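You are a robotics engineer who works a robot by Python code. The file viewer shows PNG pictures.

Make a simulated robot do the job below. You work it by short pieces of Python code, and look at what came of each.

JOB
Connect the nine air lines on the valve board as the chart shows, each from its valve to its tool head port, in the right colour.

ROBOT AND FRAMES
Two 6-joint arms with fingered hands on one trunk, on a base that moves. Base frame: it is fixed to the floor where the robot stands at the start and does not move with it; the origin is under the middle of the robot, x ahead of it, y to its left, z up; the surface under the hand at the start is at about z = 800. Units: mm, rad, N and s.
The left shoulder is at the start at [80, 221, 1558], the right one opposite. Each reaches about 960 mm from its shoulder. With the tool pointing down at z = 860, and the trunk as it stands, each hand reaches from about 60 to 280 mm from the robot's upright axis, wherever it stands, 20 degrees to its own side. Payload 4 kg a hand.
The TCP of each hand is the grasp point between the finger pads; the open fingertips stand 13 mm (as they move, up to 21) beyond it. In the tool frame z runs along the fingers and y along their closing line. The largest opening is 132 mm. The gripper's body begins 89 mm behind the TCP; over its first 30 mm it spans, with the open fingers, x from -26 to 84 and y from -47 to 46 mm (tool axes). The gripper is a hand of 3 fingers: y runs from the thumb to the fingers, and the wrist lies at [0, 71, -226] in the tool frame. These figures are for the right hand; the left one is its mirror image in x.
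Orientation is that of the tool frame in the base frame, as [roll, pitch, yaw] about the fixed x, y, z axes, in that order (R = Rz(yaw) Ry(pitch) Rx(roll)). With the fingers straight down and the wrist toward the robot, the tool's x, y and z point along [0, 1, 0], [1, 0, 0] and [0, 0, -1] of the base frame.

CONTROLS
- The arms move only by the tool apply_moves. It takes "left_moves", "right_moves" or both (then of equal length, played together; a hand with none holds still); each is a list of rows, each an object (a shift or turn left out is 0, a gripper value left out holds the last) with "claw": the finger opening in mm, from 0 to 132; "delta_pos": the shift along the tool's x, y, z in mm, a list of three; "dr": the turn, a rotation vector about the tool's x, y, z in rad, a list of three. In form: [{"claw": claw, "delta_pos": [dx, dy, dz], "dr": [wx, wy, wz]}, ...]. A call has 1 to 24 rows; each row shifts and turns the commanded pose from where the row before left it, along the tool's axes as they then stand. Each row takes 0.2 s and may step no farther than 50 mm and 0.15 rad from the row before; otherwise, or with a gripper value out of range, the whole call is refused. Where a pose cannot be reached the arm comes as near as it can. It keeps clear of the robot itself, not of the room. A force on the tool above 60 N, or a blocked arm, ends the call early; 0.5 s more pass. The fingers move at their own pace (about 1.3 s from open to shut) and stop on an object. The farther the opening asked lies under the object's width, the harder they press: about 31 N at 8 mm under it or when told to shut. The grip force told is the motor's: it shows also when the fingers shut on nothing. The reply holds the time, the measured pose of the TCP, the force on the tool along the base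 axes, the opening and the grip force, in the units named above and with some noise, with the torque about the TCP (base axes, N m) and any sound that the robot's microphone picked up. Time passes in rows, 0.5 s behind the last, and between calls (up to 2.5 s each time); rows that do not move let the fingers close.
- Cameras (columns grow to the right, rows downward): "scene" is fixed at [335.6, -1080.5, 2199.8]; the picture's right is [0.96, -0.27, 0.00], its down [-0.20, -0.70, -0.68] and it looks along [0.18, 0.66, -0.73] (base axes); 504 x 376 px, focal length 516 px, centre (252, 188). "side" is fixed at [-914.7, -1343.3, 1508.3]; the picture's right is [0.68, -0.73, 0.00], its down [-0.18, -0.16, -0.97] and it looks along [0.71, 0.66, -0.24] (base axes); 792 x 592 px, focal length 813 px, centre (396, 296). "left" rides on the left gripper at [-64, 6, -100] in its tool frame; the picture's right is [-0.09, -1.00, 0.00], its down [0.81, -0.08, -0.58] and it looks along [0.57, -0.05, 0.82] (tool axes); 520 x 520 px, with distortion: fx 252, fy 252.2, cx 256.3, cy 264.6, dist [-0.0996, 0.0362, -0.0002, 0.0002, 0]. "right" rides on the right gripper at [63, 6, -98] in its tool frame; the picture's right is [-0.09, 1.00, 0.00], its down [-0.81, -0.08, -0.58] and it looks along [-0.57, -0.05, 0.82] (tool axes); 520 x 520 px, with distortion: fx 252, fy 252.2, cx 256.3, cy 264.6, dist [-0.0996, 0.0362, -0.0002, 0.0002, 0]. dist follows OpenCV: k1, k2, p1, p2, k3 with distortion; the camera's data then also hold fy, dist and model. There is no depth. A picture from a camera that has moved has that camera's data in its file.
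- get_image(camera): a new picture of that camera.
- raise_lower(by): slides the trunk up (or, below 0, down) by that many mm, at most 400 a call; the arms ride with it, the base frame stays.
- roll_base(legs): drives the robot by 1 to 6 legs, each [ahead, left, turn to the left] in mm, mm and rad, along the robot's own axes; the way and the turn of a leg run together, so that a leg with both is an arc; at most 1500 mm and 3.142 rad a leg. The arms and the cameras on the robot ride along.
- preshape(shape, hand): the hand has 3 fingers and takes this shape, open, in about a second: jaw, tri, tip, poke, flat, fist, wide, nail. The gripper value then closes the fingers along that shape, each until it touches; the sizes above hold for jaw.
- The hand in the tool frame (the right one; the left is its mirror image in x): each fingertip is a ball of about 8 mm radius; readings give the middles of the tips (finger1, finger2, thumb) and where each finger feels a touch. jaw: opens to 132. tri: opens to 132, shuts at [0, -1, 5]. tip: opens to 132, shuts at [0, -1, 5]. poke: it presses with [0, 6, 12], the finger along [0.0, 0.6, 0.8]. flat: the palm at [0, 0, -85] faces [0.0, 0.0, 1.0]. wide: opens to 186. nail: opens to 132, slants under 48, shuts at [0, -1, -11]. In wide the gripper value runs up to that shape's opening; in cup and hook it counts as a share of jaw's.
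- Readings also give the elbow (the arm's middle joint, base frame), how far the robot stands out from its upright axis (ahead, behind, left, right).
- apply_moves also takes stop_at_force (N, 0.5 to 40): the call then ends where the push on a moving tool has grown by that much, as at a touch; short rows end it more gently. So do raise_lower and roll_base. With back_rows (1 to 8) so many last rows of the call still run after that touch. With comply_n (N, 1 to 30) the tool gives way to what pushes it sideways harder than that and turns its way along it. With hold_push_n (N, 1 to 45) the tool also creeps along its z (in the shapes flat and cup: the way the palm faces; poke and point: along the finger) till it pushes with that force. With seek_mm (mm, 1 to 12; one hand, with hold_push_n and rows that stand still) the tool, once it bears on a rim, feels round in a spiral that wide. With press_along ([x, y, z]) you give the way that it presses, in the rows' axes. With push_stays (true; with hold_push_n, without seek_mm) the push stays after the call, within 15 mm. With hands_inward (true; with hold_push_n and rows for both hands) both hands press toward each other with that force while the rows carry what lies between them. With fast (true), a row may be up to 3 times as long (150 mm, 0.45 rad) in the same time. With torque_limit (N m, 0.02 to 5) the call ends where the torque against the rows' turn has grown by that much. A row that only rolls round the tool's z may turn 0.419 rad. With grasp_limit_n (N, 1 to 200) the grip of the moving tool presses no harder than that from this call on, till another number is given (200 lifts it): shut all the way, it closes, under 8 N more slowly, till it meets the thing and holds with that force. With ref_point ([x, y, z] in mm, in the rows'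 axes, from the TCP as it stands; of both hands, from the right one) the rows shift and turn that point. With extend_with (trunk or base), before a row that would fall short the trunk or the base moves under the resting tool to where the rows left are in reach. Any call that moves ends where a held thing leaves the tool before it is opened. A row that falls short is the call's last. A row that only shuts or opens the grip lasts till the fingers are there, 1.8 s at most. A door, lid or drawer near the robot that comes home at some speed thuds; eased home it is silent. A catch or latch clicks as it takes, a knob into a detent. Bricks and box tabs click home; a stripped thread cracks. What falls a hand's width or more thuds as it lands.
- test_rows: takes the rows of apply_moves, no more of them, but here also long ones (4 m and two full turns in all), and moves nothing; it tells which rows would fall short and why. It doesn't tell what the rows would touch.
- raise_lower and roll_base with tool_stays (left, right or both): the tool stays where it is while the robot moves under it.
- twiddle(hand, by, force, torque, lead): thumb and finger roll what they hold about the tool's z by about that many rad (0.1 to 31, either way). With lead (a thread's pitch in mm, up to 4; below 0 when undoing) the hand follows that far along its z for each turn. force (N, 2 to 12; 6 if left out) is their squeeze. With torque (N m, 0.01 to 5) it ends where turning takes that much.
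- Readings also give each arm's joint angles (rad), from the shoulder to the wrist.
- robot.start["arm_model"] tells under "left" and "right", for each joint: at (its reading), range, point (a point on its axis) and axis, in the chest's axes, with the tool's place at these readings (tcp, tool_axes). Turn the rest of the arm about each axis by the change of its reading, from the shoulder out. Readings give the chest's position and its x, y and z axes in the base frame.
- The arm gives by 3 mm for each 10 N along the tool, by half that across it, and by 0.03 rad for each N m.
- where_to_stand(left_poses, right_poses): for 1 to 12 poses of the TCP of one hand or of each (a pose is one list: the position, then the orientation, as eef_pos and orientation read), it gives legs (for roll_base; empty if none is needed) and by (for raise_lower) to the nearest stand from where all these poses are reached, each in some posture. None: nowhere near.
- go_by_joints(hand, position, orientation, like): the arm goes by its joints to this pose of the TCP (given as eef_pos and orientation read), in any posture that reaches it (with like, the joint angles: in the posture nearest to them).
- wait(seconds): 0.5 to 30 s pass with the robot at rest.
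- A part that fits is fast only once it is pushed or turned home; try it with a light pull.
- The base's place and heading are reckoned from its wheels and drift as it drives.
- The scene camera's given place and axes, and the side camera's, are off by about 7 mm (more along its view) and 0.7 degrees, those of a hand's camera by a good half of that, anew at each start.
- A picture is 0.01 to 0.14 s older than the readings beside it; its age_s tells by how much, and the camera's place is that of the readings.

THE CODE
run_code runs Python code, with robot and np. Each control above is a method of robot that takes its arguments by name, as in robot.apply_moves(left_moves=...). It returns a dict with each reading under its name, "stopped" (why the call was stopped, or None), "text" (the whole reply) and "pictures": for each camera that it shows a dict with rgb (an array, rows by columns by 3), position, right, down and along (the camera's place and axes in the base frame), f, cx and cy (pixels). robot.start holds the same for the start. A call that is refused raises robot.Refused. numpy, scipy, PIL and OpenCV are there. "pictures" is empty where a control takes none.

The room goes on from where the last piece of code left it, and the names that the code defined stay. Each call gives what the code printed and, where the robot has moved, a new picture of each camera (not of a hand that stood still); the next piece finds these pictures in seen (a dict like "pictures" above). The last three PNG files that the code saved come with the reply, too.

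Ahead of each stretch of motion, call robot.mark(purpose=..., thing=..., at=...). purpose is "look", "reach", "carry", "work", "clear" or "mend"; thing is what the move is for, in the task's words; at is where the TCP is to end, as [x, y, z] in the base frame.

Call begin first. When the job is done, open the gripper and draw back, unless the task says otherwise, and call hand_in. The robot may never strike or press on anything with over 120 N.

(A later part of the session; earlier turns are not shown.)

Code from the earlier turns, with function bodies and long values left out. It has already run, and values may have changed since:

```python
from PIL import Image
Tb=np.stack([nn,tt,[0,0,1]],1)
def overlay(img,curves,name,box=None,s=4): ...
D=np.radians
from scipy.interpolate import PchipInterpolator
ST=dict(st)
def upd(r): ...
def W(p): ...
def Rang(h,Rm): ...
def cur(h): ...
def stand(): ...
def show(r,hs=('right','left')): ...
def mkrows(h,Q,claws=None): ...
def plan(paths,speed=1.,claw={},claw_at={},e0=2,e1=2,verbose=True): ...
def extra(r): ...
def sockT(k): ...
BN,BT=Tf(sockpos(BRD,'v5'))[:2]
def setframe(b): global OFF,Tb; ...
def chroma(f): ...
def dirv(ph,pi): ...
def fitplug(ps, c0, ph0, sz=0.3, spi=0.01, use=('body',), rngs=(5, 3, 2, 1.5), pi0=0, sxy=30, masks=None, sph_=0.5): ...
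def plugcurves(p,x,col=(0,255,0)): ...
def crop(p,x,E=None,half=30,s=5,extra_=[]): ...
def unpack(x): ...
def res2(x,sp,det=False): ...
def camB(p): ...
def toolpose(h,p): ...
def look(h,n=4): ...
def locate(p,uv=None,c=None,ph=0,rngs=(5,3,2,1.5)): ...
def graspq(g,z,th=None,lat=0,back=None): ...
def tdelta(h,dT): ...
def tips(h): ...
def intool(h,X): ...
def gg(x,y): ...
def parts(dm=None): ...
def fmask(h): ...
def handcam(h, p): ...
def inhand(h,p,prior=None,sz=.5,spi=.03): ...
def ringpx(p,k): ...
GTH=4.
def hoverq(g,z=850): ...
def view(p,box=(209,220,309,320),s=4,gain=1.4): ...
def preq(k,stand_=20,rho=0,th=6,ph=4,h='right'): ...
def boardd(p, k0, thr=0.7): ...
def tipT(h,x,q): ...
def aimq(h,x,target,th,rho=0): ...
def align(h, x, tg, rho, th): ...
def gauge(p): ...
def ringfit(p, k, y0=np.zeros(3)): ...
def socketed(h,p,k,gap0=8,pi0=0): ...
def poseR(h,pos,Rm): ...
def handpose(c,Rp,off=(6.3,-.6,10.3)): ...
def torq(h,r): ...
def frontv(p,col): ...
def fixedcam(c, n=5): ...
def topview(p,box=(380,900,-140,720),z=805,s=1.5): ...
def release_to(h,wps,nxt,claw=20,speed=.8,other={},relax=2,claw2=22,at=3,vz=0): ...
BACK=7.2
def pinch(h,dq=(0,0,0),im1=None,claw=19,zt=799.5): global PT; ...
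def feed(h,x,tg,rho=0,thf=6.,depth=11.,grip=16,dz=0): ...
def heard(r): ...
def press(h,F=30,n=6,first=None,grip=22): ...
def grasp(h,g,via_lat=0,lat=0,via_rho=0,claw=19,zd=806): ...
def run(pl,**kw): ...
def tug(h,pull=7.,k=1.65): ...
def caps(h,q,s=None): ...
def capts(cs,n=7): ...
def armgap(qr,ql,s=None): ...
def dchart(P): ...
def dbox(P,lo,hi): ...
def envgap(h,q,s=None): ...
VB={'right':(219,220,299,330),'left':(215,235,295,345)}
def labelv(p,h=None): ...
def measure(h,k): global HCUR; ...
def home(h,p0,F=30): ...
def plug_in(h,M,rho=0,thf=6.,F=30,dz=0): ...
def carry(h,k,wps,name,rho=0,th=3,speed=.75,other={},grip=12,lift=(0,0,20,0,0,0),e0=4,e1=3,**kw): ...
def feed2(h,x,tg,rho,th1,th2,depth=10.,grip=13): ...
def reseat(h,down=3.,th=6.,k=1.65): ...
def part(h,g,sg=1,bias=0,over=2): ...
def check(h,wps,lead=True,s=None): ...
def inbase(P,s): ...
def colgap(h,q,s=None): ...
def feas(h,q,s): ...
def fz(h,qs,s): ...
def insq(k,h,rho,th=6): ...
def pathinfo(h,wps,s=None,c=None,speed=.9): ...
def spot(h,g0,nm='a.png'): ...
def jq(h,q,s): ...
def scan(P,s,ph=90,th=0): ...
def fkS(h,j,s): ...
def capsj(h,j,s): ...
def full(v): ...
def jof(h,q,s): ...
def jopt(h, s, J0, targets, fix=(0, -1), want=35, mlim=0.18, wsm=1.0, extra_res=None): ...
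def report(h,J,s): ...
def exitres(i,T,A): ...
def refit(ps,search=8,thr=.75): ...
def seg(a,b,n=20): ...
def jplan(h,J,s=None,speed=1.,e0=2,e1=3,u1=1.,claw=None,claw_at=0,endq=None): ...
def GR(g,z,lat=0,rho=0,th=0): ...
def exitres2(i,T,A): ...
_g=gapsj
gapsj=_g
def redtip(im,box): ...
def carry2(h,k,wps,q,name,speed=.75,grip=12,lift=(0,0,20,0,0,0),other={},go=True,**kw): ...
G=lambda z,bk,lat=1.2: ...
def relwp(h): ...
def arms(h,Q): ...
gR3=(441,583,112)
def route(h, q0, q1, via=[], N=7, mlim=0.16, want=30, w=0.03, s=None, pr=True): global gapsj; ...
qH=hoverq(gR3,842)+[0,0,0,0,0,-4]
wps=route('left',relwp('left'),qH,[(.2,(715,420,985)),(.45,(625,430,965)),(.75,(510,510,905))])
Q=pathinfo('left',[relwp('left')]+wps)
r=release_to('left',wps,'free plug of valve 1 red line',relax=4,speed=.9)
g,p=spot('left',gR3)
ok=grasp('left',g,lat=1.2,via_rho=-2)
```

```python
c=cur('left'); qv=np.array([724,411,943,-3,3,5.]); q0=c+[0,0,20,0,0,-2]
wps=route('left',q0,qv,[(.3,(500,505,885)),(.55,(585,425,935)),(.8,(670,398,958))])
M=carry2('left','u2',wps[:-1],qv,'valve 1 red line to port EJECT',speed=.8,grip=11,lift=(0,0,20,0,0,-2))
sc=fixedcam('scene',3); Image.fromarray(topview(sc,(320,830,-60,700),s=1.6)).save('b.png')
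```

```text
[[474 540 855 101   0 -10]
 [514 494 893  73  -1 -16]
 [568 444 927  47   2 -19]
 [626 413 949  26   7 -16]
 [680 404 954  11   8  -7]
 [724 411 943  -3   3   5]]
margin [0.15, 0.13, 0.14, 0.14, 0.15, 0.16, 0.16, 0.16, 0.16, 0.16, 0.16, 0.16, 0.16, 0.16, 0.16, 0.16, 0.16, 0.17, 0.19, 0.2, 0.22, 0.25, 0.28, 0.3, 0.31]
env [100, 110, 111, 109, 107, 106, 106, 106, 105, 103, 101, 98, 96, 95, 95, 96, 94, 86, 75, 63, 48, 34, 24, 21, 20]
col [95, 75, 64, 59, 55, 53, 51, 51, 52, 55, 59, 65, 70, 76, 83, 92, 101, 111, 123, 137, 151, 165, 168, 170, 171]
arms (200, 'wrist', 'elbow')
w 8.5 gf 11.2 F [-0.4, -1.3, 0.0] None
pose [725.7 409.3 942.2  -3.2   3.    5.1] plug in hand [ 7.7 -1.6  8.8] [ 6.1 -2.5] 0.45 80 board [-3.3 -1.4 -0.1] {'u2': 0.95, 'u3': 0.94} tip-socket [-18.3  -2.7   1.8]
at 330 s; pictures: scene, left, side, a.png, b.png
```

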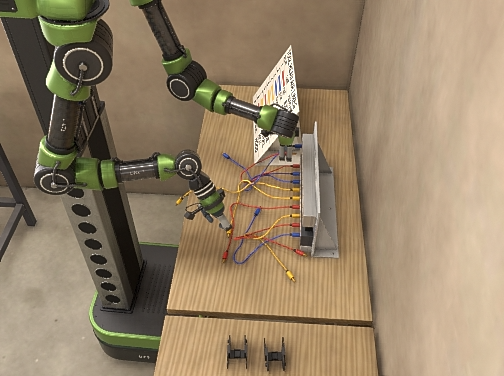

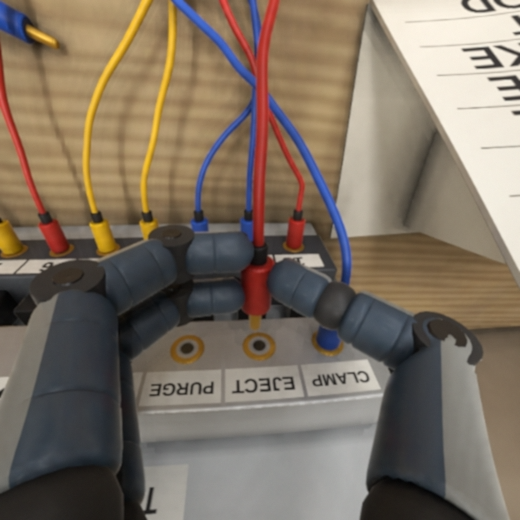

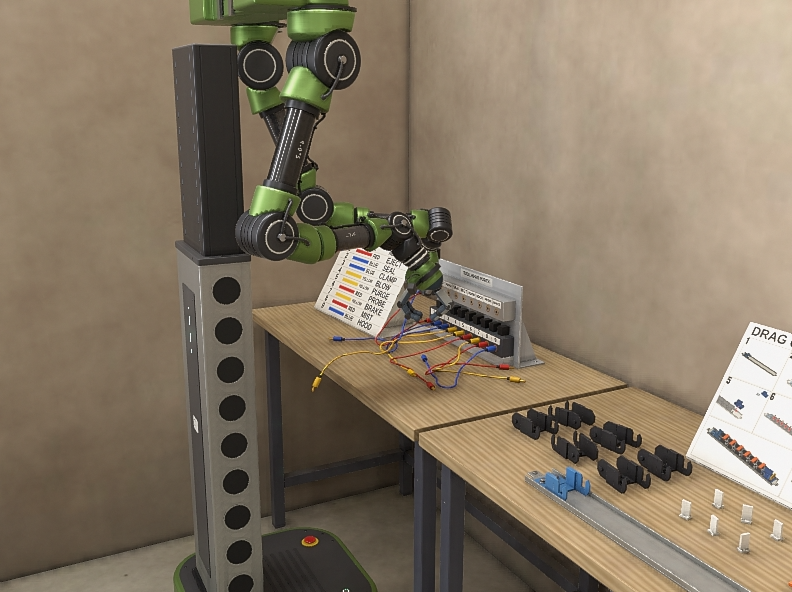

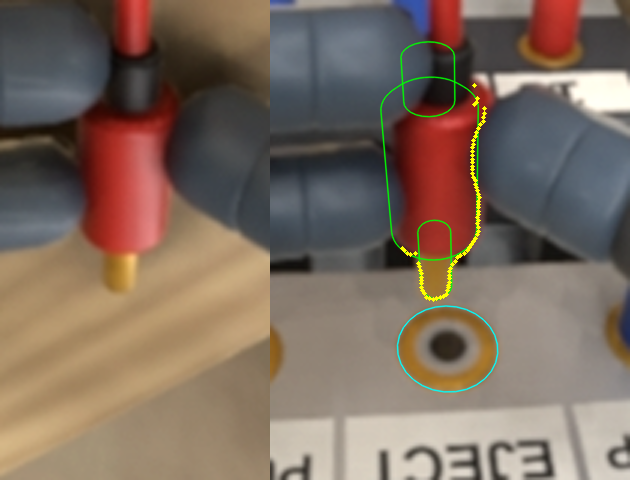

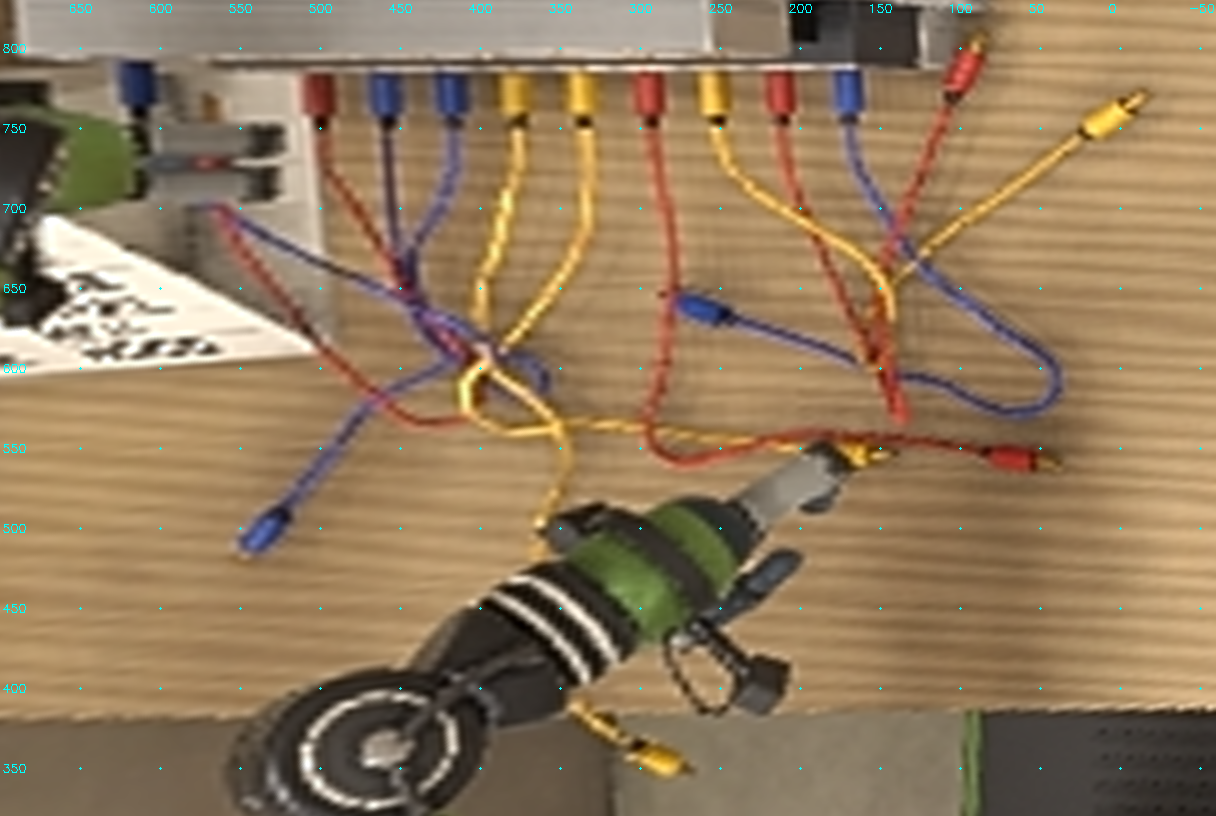

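```python
def setyaw(M,yaw):
    x=M[0].copy(); x[1]+=28.6*(np.sin(x[3])-np.sin(D(yaw))); x[3]=D(yaw); return (x,M[1],M[2])
M=setyaw(M,3.); r=plug_in('left',M,rho=5,thf=4.5)
```

```text
fed [753.  412.8 939.9  -2.9   4.    5.2] aim [755.1 411.9 940.8  -3.    4.2   5.2] F [-3.7  0.5 -0.6] [ 0.01 -0.03  0.03] w 8.2 gf 16.6 [[-12.5, 3.5, -9.8], [10.7, 6.7, -10.2], [0.5, -5.8, -11.0]] None
depth 9.6 label 339.2 []
pressed [757.4 413.2 939.3  -3.1   3.6   5.4] F [-29.2  -3.1   2.6] [-0.02 -0.18 -0.12] w 7.7 gf 14.1 [[-8.5, 3.6, -6.2], [11.0, 5.3, -10.8], [0.0, -6.0, -10.7]] None [] label 324.9
at 335 s; pictures: scene, right, left, side, a.png
```

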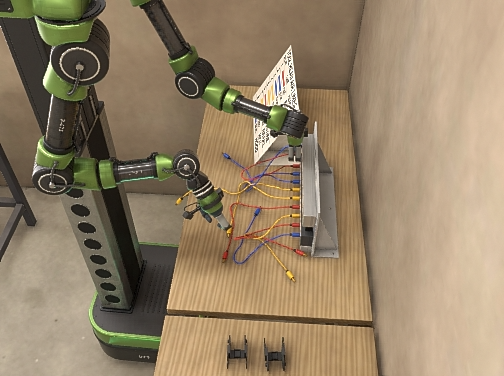

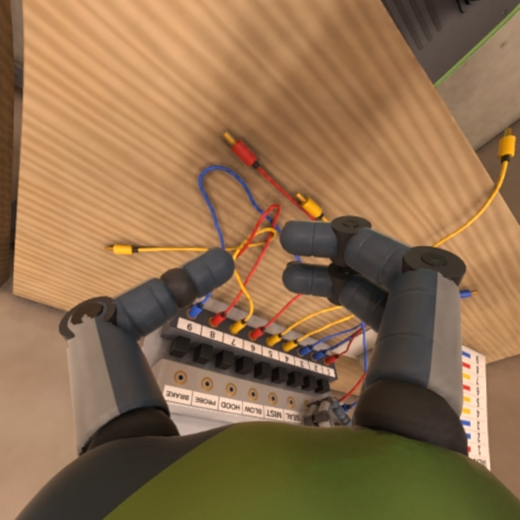

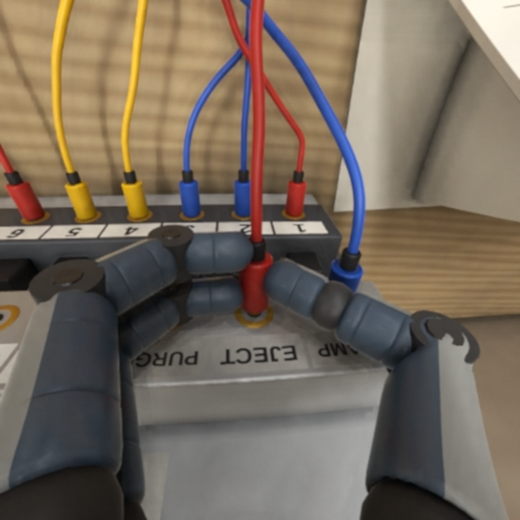

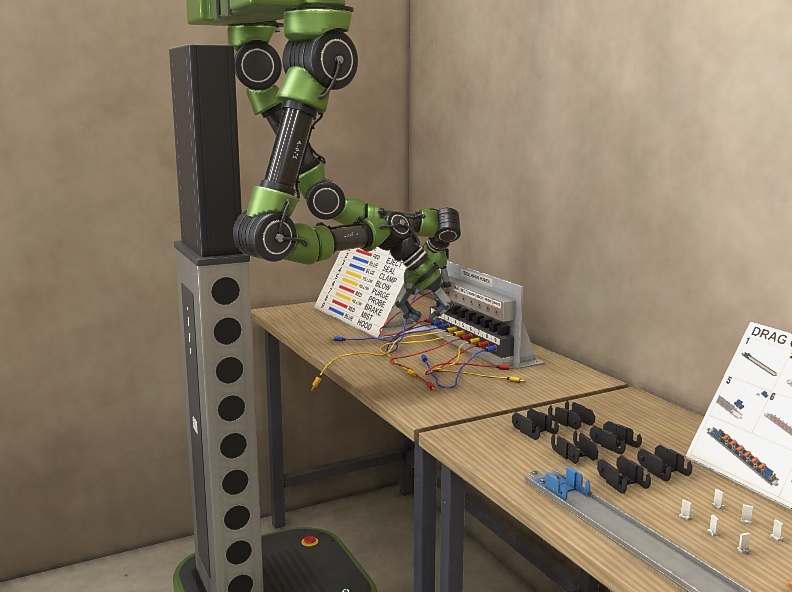

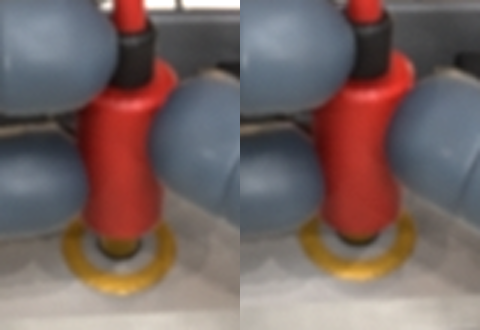

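```python
def sock(h,k,g0=5,p=None):
    p=p or look(h,6); out=[]
    for pi0 in(0,5,-5):
        try: z,xx,mouth,e=socketed(h,p,k,g0,pi0); out.append((e,z,xx,mouth))
        except Exception as ex: print(ex)
    e,z,xx,mouth=min(out,key=lambda o:o[0]); print('gap',z[0].round(1),'yaw,pitch',np.degrees(z[1:]).round(1),'mouth',(mouth-sockT(k)).round(1),round(e,2),'in tool',intool(h,xx[:3]).round(1),'hand',cur(h).round(1))
    b_=(210,220,310,350) if h=='left' else (210,205,310,335)
    Image.fromarray(np.hstack([overlay(np.clip(p['rgb']*1.4,0,255).astype(np.uint8),plugcurves(p,xx),None,b_,5),view(p,b_,5)])).save('a.png'); return z
def shiftframe(dn,dt): b=np.r_[W([BN+dn,BT+dt,0])[:2],np.arctan2(Tb[1,0],Tb[0,0])]; setframe(b)
shiftframe(-3.3,-1.4); z=sock('left','u2'); print(ST['left_wrist_force'],ST['left_fingertips'])
```

```text
gap 5.6 yaw,pitch [0.3 3.4] mouth [ 0.   0.1 -0.8] 0.72 in tool [ 4.3  1.4 -8.7] hand [760.7 414.6 939.3  -3.1   3.6   5.4]
[-28.6, 6.5, 2.6] [[-11.0, 10.3, -11.7], [13.0, 12.4, -11.4], [-0.3, -12.2, -14.0]]
at 335 s; pictures: a.png
```

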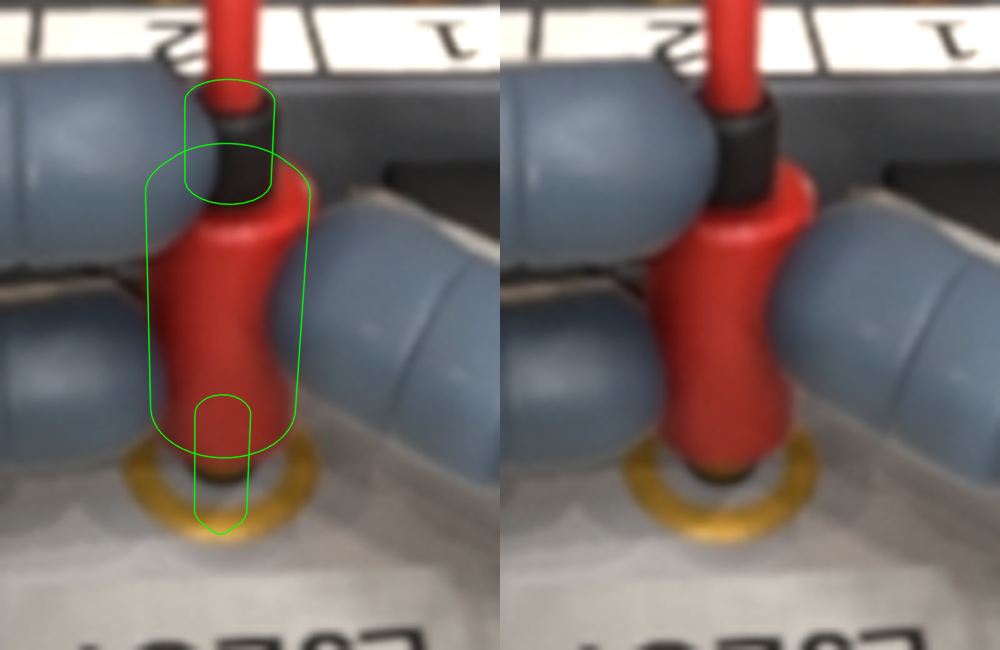

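```python
h='left'; p0=look(h)
r,p1=press(h,36,first={'delta_pos':tdelta(h,[0,-.6,1.5])}); ims=[p0,p1]
if heard(r): r,p2=tug(h); ims.append(p2)
Image.fromarray(np.hstack([view(q_,VB[h],3,1.5) for q_ in ims])).save('a.png')
```

```text
pressed [765.4 414.7 942.5  -3.1   3.3   5.6] F [-36.6  -0.4   2.7] [-0.01 -0.19 -0.16] w 8.4 gf 8.0 [[-8.9, 4.8, -5.4], [10.2, 7.0, -8.7], [0.0, -6.2, -11.2]] None ['heard: snap'] label 341.6
tug 26.4 [759.7 413.  941.   -3.2   4.4   5.2] moved -5.7 F [4.2 0.2 3.2] w 6.9 gf 8.7 None [] label 346.0
at 339 s; pictures: scene, right, side, a.png
```

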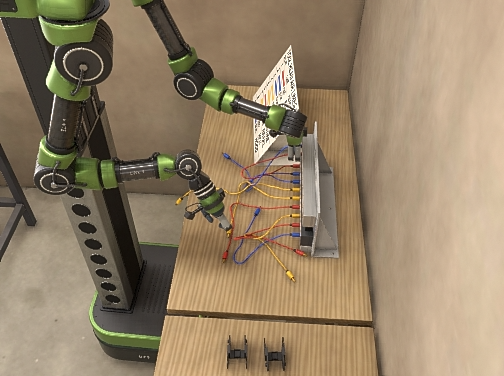

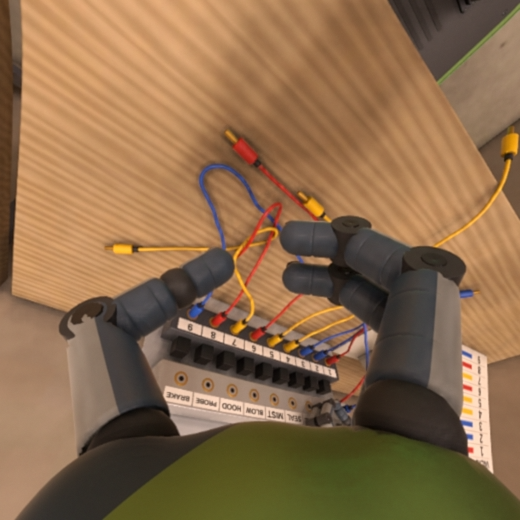

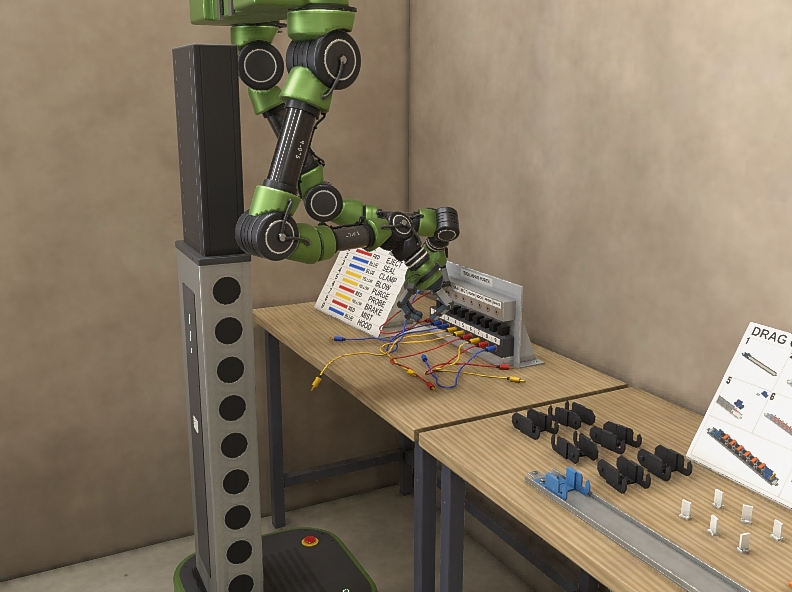

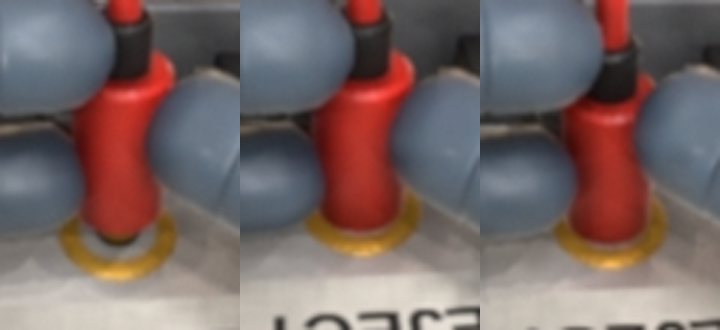

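```python
z=sock('left','u2',0.5)
pr=look('right',6); Image.fromarray(topview(pr,(380,720,-20,420),z=806,s=3)).save('b.png')
sc=fixedcam('scene',8); Image.fromarray(topview(sc,(320,830,-60,700),s=2)).save('c.png')
```

```text
gap -0.4 yaw,pitch [ 2.1 11.6] mouth [ 0.   0.7 -1.8] 0.56 in tool [11.2 -0.3 -3.8] hand [759.7 413.  941.   -3.2   4.4   5.2]
at 339 s; pictures: a.png, b.png, c.png
```

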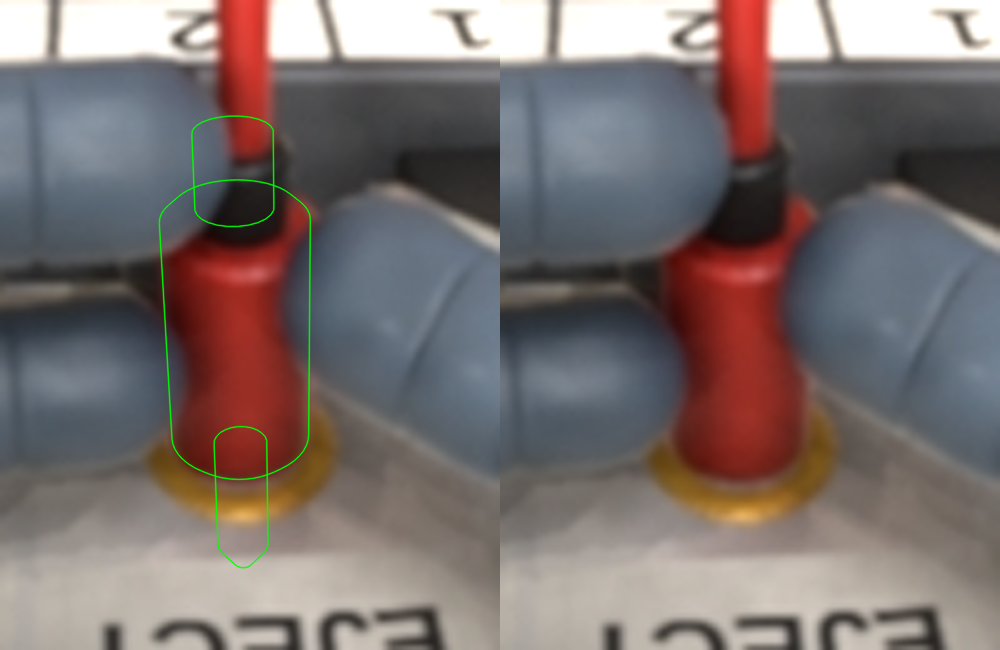

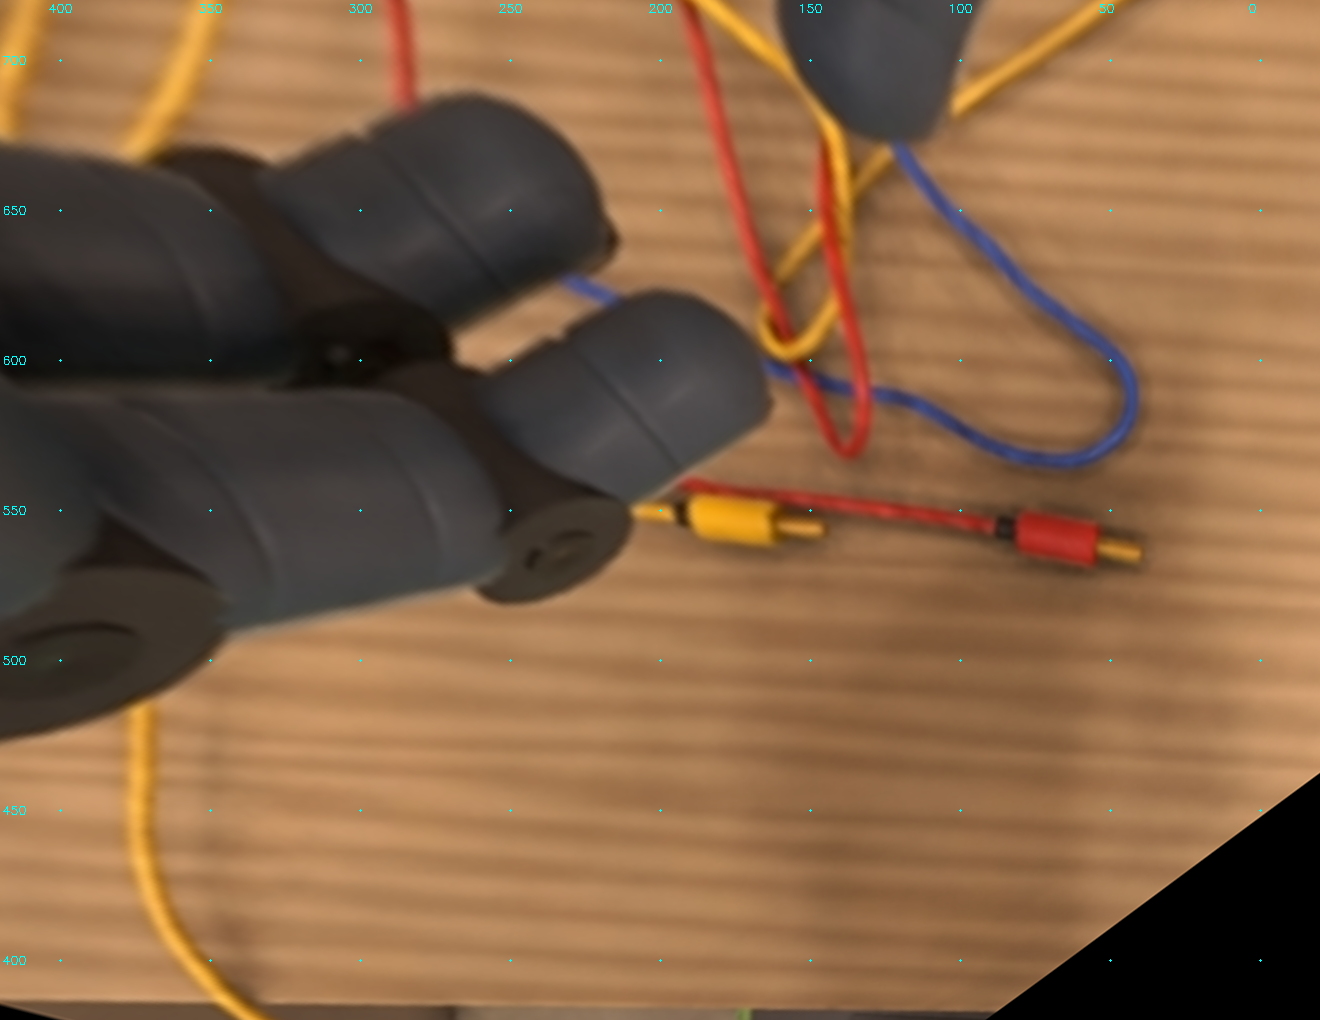

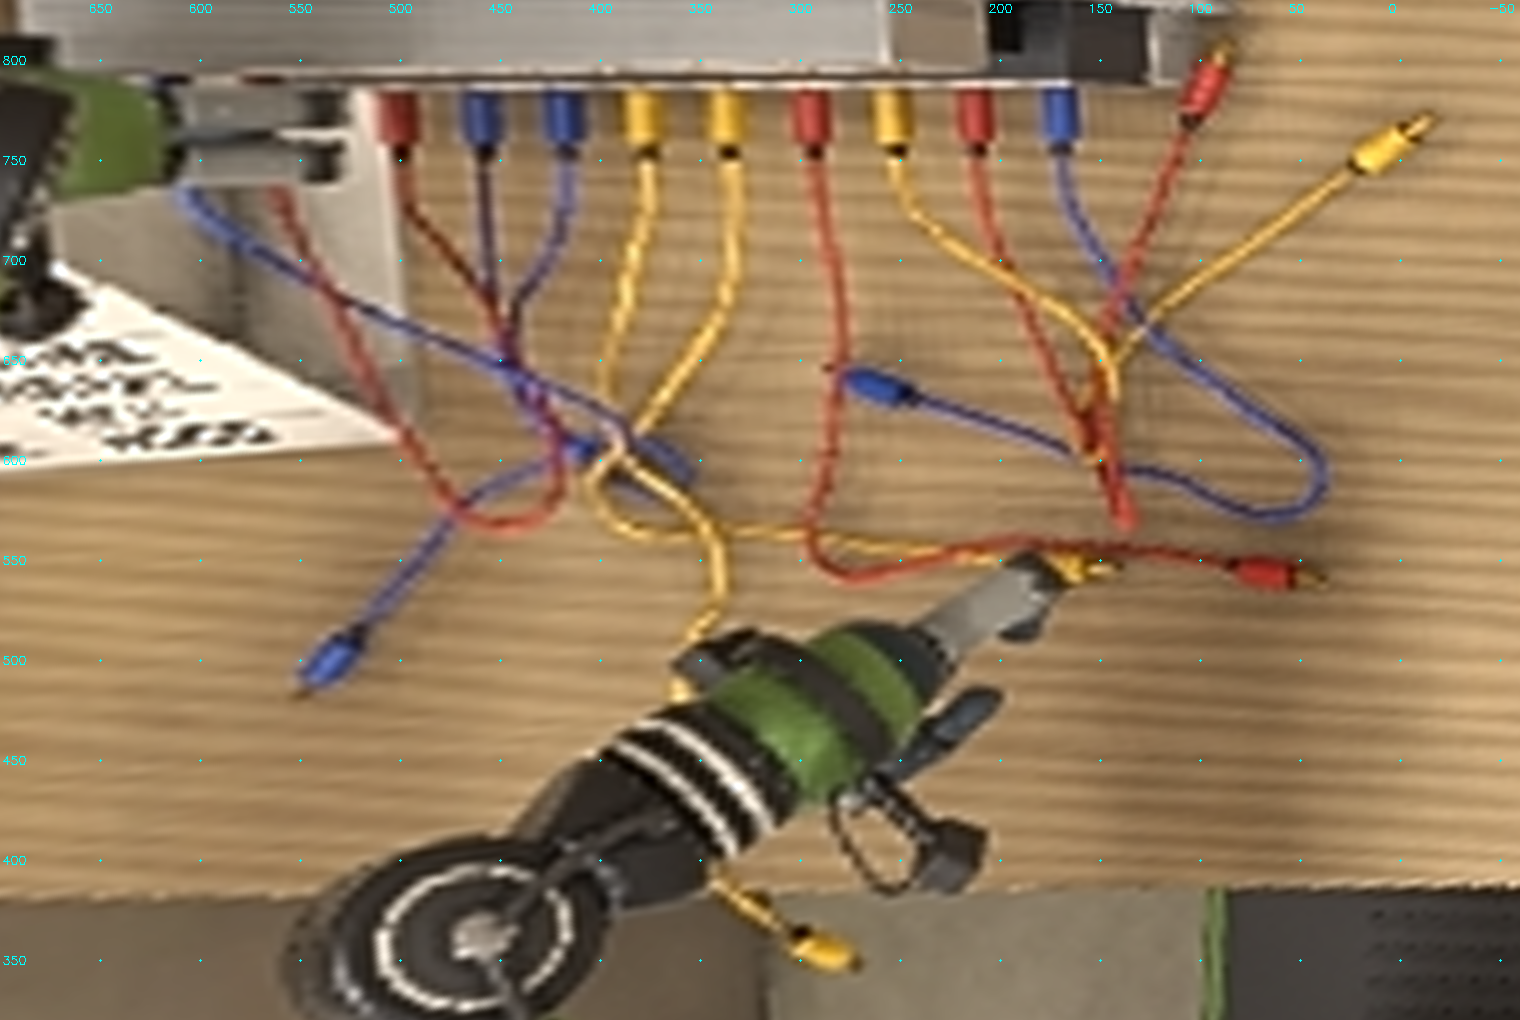

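```python
gY1=locate(pr,c=(546,175),ph=-93)[0]; print(gY1.round(1)); gY=(gY1[0],gY1[1],gY1[3]); gB3=(499,535,133); s=stand()
for ro in(12,16,20,25): print(ro,feas('right',insq('u3','right',ro,4),s),jq('right',insq('u3','right',ro,4),s))
print(feas('right',hoverq(gY,846),s),feas('right',hoverq(gY,798),s),feas('left',hoverq(gB3,846)+[0,0,0,0,0,-6],s),feas('left',hoverq(gB3,798),s))
qHL=hoverq(gB3,842)+[0,0,0,0,0,-6]
wl=route('left',relwp('left'),qHL,[(.2,(715,400,988)),(.5,(625,420,975)),(.78,(535,490,910))])
wr=route('right',cur('right'),hoverq(gY,846),[(.5,(540,115,925))],N=5)
QL=pathinfo('left',[relwp('left')]+wl); QR=pathinfo('right',wr)
pl=plan({'left':[relwp('left')]+wl,'right':wr},speed=.9,verbose=False); print(min(armgap(a,b) for a,b in zip(pl['right'][0],pl['left'][0])))
```

```text
[546.4 172.9 807.  -95.9]
12 (np.float64(-0.01), 4, 180) [-0.66  0.82  0.    0.34 -0.45 -1.4  -0.86]
16 (np.float64(0.18), 4, 178) [-0.64  0.72  0.    0.53 -0.39 -1.43 -0.92]
20 (np.float64(0.28), 4, 178) [-0.62  0.67  0.    0.63 -0.34 -1.43 -0.96]
25 (np.float64(0.36), 4, 177) [-0.59  0.62  0.    0.71 -0.26 -1.41 -1.01]
(np.float64(0.08), 127, 146) (np.float64(0.25), 113, 166) (np.float64(0.15), 78, 86) (np.float64(0.21), 48, 128)
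[[722 405 983  13  13  -8]
 [678 408 987  30  14 -21]
 [625 427 974  52   8 -27]
 [572 462 941  79   0 -25]
 [531 500 894 107  -1 -17]
 [504 530 842 133   4  -6]]
[[533  90 954   4  15  18]
 [542 116 924 -35   5  26]
 [548 147 884 -70  -4  17]
 [547 180 846 -96   4   0]]
margin [0.33, 0.27, 0.25, 0.23, 0.21, 0.19, 0.18, 0.18, 0.17, 0.17, 0.16, 0.15, 0.15, 0.16, 0.16, 0.16, 0.16, 0.16, 0.16, 0.16, 0.16, 0.16, 0.16]
env [10, 20, 23, 28, 37, 50, 64, 75, 83, 89, 88, 87, 86, 85, 85, 85, 86, 85, 85, 84, 80, 78, 76]
col [174, 172, 169, 167, 161, 148, 132, 118, 106, 96, 88, 82, 75, 69, 65, 63, 61, 61, 63, 68, 76, 83, 87]
margin [0.46, 0.47, 0.49, 0.5, 0.52, 0.53, 0.55, 0.55, 0.5, 0.45, 0.4, 0.36, 0.32, 0.28, 0.23, 0.19, 0.16, 0.14, 0.12, 0.1, 0.09, 0.08, 0.08]
env [234, 236, 239, 243, 243, 240, 236, 232, 228, 224, 218, 211, 204, 197, 190, 183, 178, 174, 171, 167, 149, 135, 127]
col [93, 90, 86, 83, 82, 81, 82, 83, 83, 83, 82, 83, 85, 87, 91, 94, 99, 104, 110, 119, 131, 141, 146]
(183, 'cam', 'cam')
at 339 s; pictures: none, as the robot has not moved
```

```python
wr[-1]=hoverq(gY,841)+[0,0,0,0,0,4]
r=release_to('left',wl,'free plugs of the blue (valve 2) and yellow (valve 5) lines',relax=2.5,speed=.9,other={'right':wr}); show(r)
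gL,pL=spot('left',gB3,'b.png'); g,p=spot('right',gY)
```

```text
left rows 24 margins [0.33, 0.28, 0.25, 0.24, 0.21, 0.19, 0.19, 0.18, 0.17, 0.17, 0.16, 0.15, 0.15, 0.16, 0.16, 0.16, 0.16, 0.16, 0.16, 0.16, 0.16, 0.16, 0.16, 0.16]
right rows 24 margins [0.47, 0.47, 0.49, 0.5, 0.52, 0.53, 0.55, 0.56, 0.51, 0.46, 0.42, 0.38, 0.34, 0.3, 0.25, 0.21, 0.17, 0.16, 0.15, 0.14, 0.14, 0.14, 0.14, 0.14]
t 345.4 stopped: None
  right [547.5 181.7 840.2 -96.    4.    3.9] F [-1.005 -0.768 -0.3  ] w 21.8 gf 0.0 [[11.5, 17.6, -11.8], [-11.6, 18.6, -10.7], [0.1, -19.2, -12.3]] q [-0.435, 0.052, 0.0, 1.234, 0.246, -1.871, 0.525]
  left [504.1 532.1 840.2 133.3   3.8  -6.2] F [0.473 0.162 0.2  ] w 21.8 gf 0.1 [[-11.7, 18.6, -11.5], [11.8, 18.9, -11.7], [-0.5, -19.6, -12.1]] q [0.267, -0.208, 0.0, 1.504, 0.246, -1.838, 0.557]
hand [504.7 532.1 840.  133.2   3.9  -6.2] plug [502.7 534.3 807.  113.1] 1.01 54
hand [545.6 180.4 840.  -96.    4.    3.7] plug [542.4 169.5 807.  -96.9] 0.52 74
at 345 s; pictures: scene, right, left, side, b.png, a.png
```

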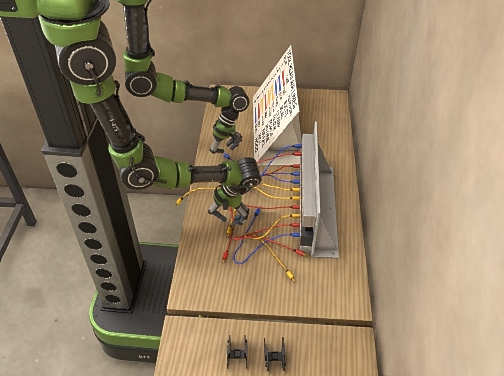

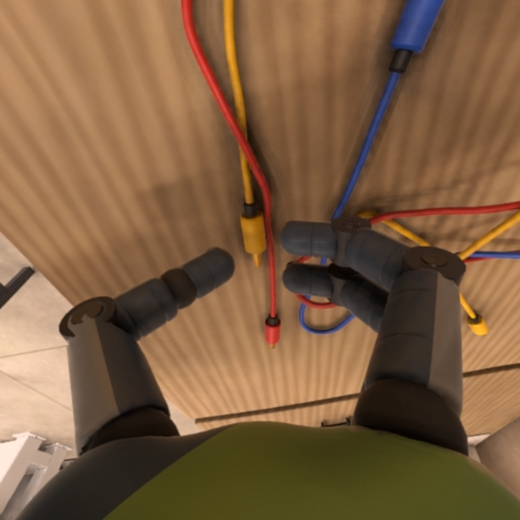

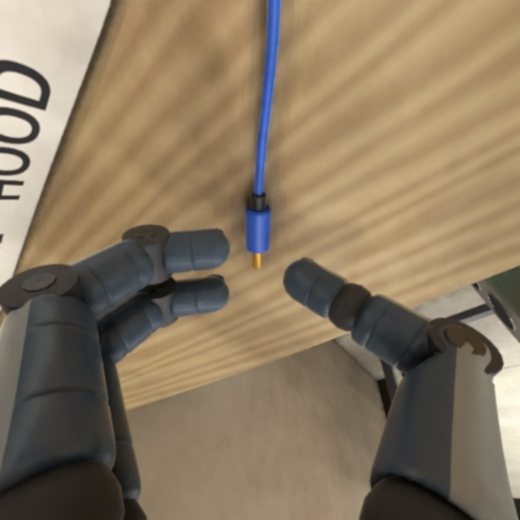

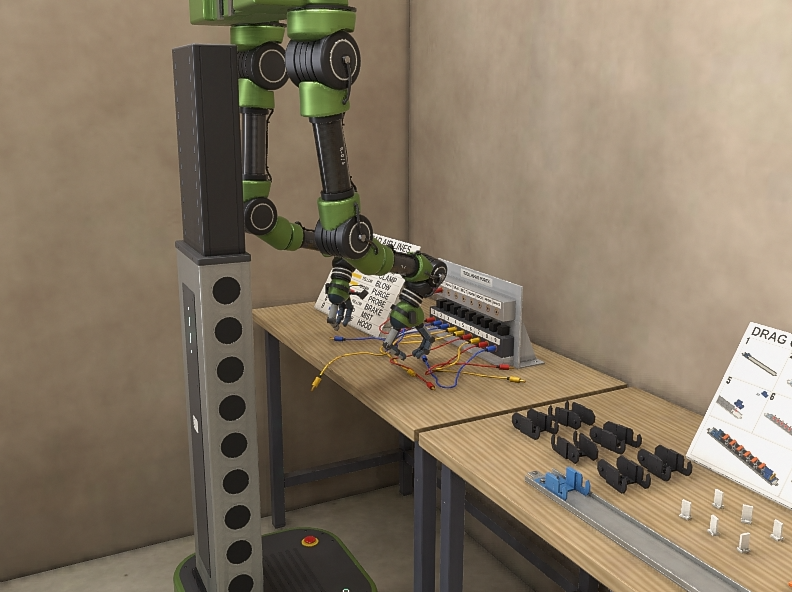

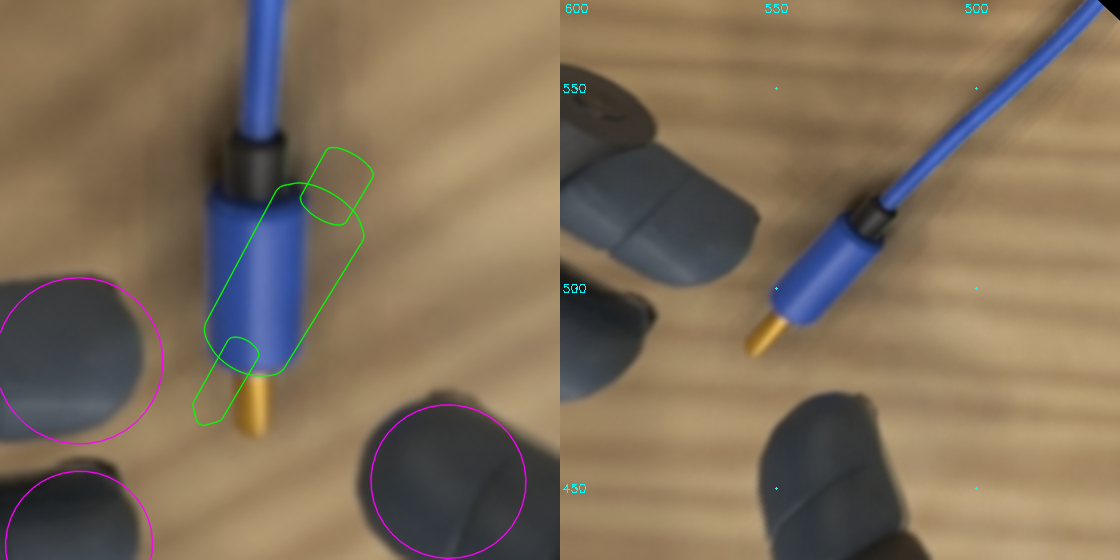

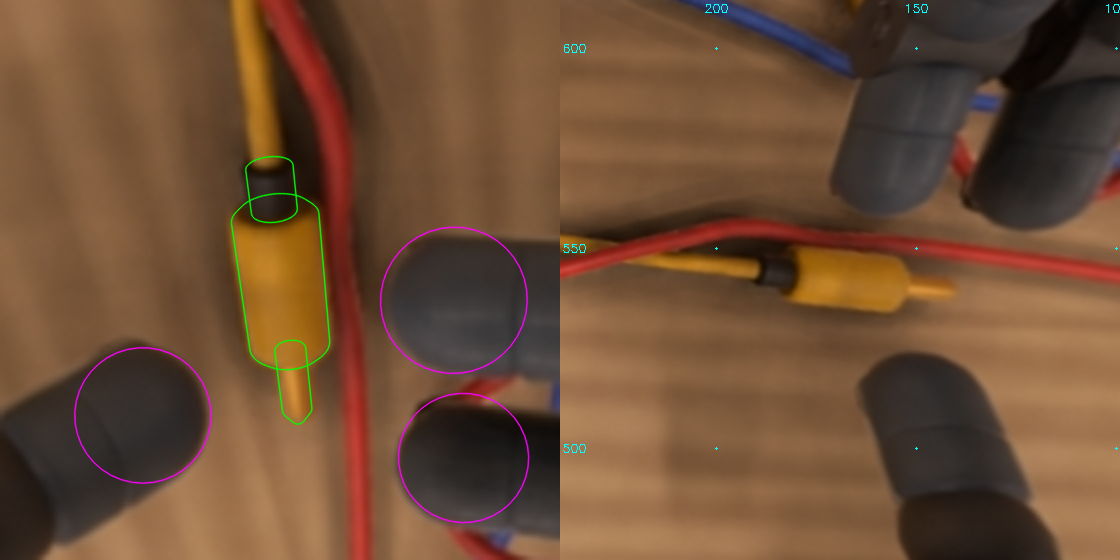

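```python
h='right'; G=lambda z,lat,bk=0,th=GTH: graspq(g,z,th=th,lat=lat,back=BACK+bk)
Q=[G(834,1,-2,3),G(824,1,-4,2),G(813,1,-5.5,1),G(806,-1,-6,1),G(804.8,-7,-6,1),G(804.8,-15,-6,1),G(804.8,-23,-6,1),G(805,-27,-5,2),G(806,-23,-2,3),G(806,-20,0,4)]
robot.mark(purpose='reach',thing='free plug of valve 5 yellow line',at=W(G(798,-20)[:3]).tolist())
r=upd(robot.apply_moves(right_moves=mkrows(h,Q))); show(r,[h])
g0=(g[0]-18,g[1]+2,g[3]); g2,p=spot(h,g0)
```

```text
t 347.8 stopped: None
  right [526.1 178.5 807.  -96.6   4.3   0.1] F [-0.508  0.248  1.   ] w 21.8 gf 0.0 [[11.5, 17.6, -11.8], [-11.6, 18.6, -10.7], [0.1, -19.2, -12.3]] q [-0.431, 0.08, 0.0, 1.075, 0.271, -1.803, 0.506]
hand [523.9 177.  808.  -96.7   4.3   0.2] plug [ 521.3  173.   807.  -110.6] 0.21 86
at 348 s; pictures: scene, right, side, a.png
```

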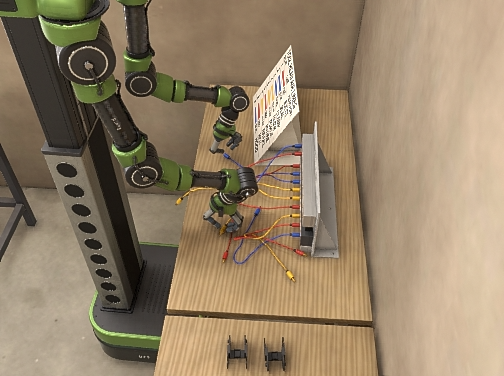

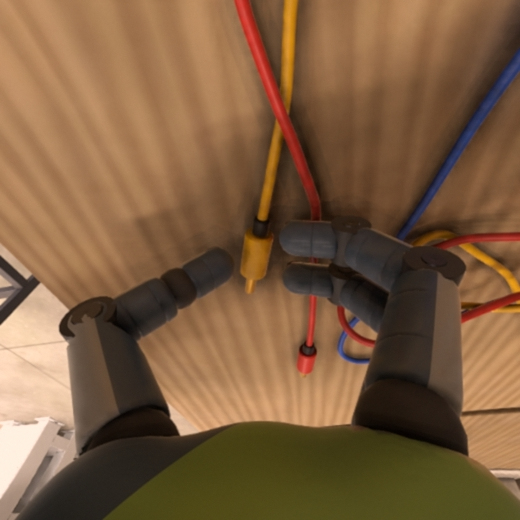

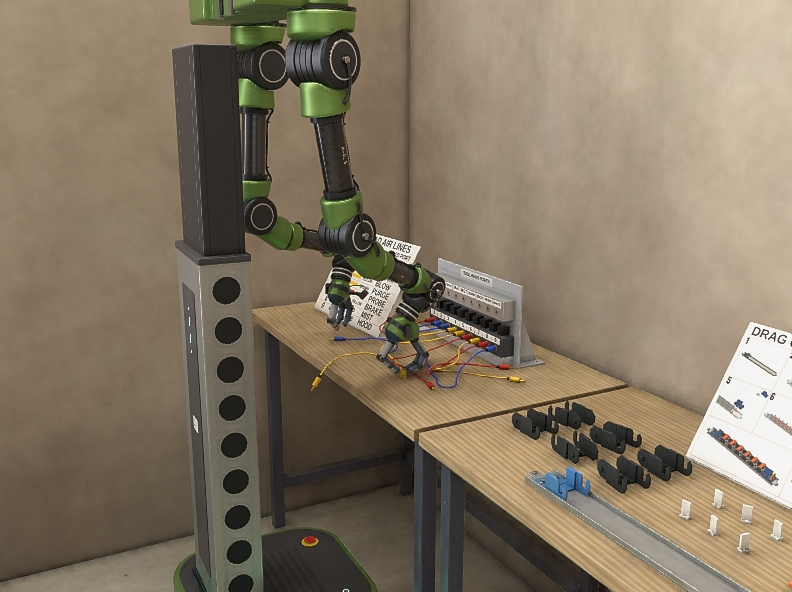

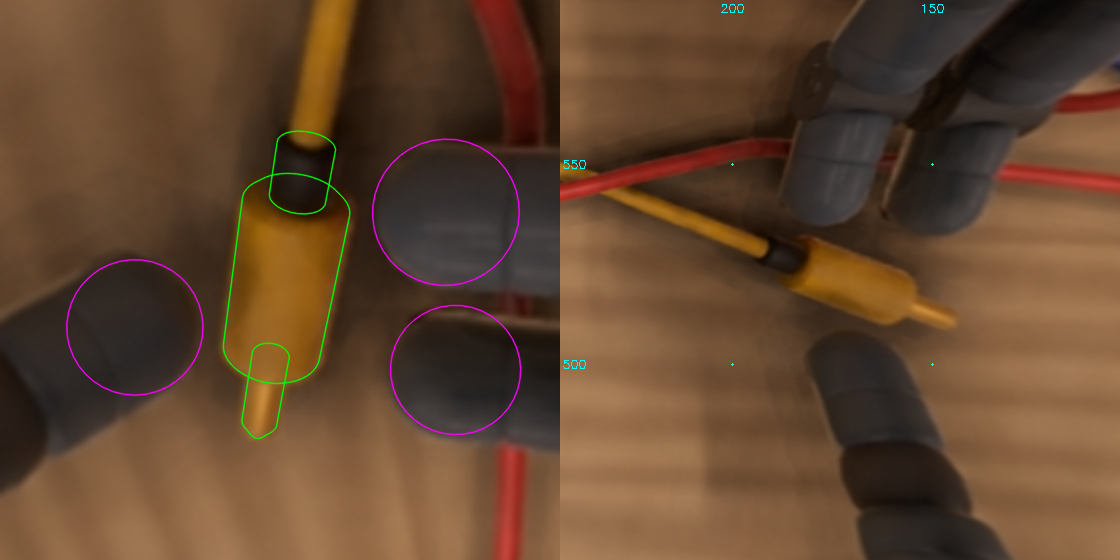

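```python
def settle_pinch(h,g,lat,z=803.5):
    c=cur(h); q=graspq(g,z,th=GTH,lat=lat); q[3]+=360*round((c[3]-q[3])/360); n=int(max(2,np.ceil(abs(q[3]-c[3])/6)))
    r=upd(robot.apply_moves(**{h+'_moves':mkrows(h,[c+(q-c)*(i+1)/n for i in range(n)],[19]*n)})); extra(r)
    p=look(h); g2,x,er,ne=locate(p,c=g,ph=g[3]); c=cur(h); dq=graspq(g2,c[2],lat=lat)[:3]-c[:3]; print(c.round(1),g2.round(1),round(er,2),dq.round(1))
    im1=crop(p,x,half=50,s=4,extra_=tips(h))
    if np.abs(dq).max()>4 or abs(g2[3]-c[3]-360*round((g2[3]-c[3])/360))>6: Image.fromarray(im1).save('a.png'); print('CHECK'); return False
    return pinch(h,dq,im1)
print(settle_pinch('right',g2,.5))
```

```text
> right joints allow a turn about the tool's z of: [2.094, -3.84]
[ 524.   181.5  802.2 -110.5    3.9   -0. ] [ 521.3  175.3  807.  -111.5] 0.19 [0.4 0.4 0. ]
stand z 798.1 F [-1.3, -0.6, 5.9] [None, None, [4.8, -17.2, -1.6]]
shut [ 525.6  182.6  798.1 -110.9    3.7    0.1] w 7.6 gf 8.0 F [0.9, -0.5, 2.4] [[11.8, 10.9, -10.4], [-12.1, 13.7, -10.5], [-0.2, -11.6, -12.5]] [[12.0, 4.3, -9.7], [-11.9, 7.2, -10.6], [0.1, -5.6, -10.6]] None
True
at 352 s; pictures: scene, right, side, a.png
```

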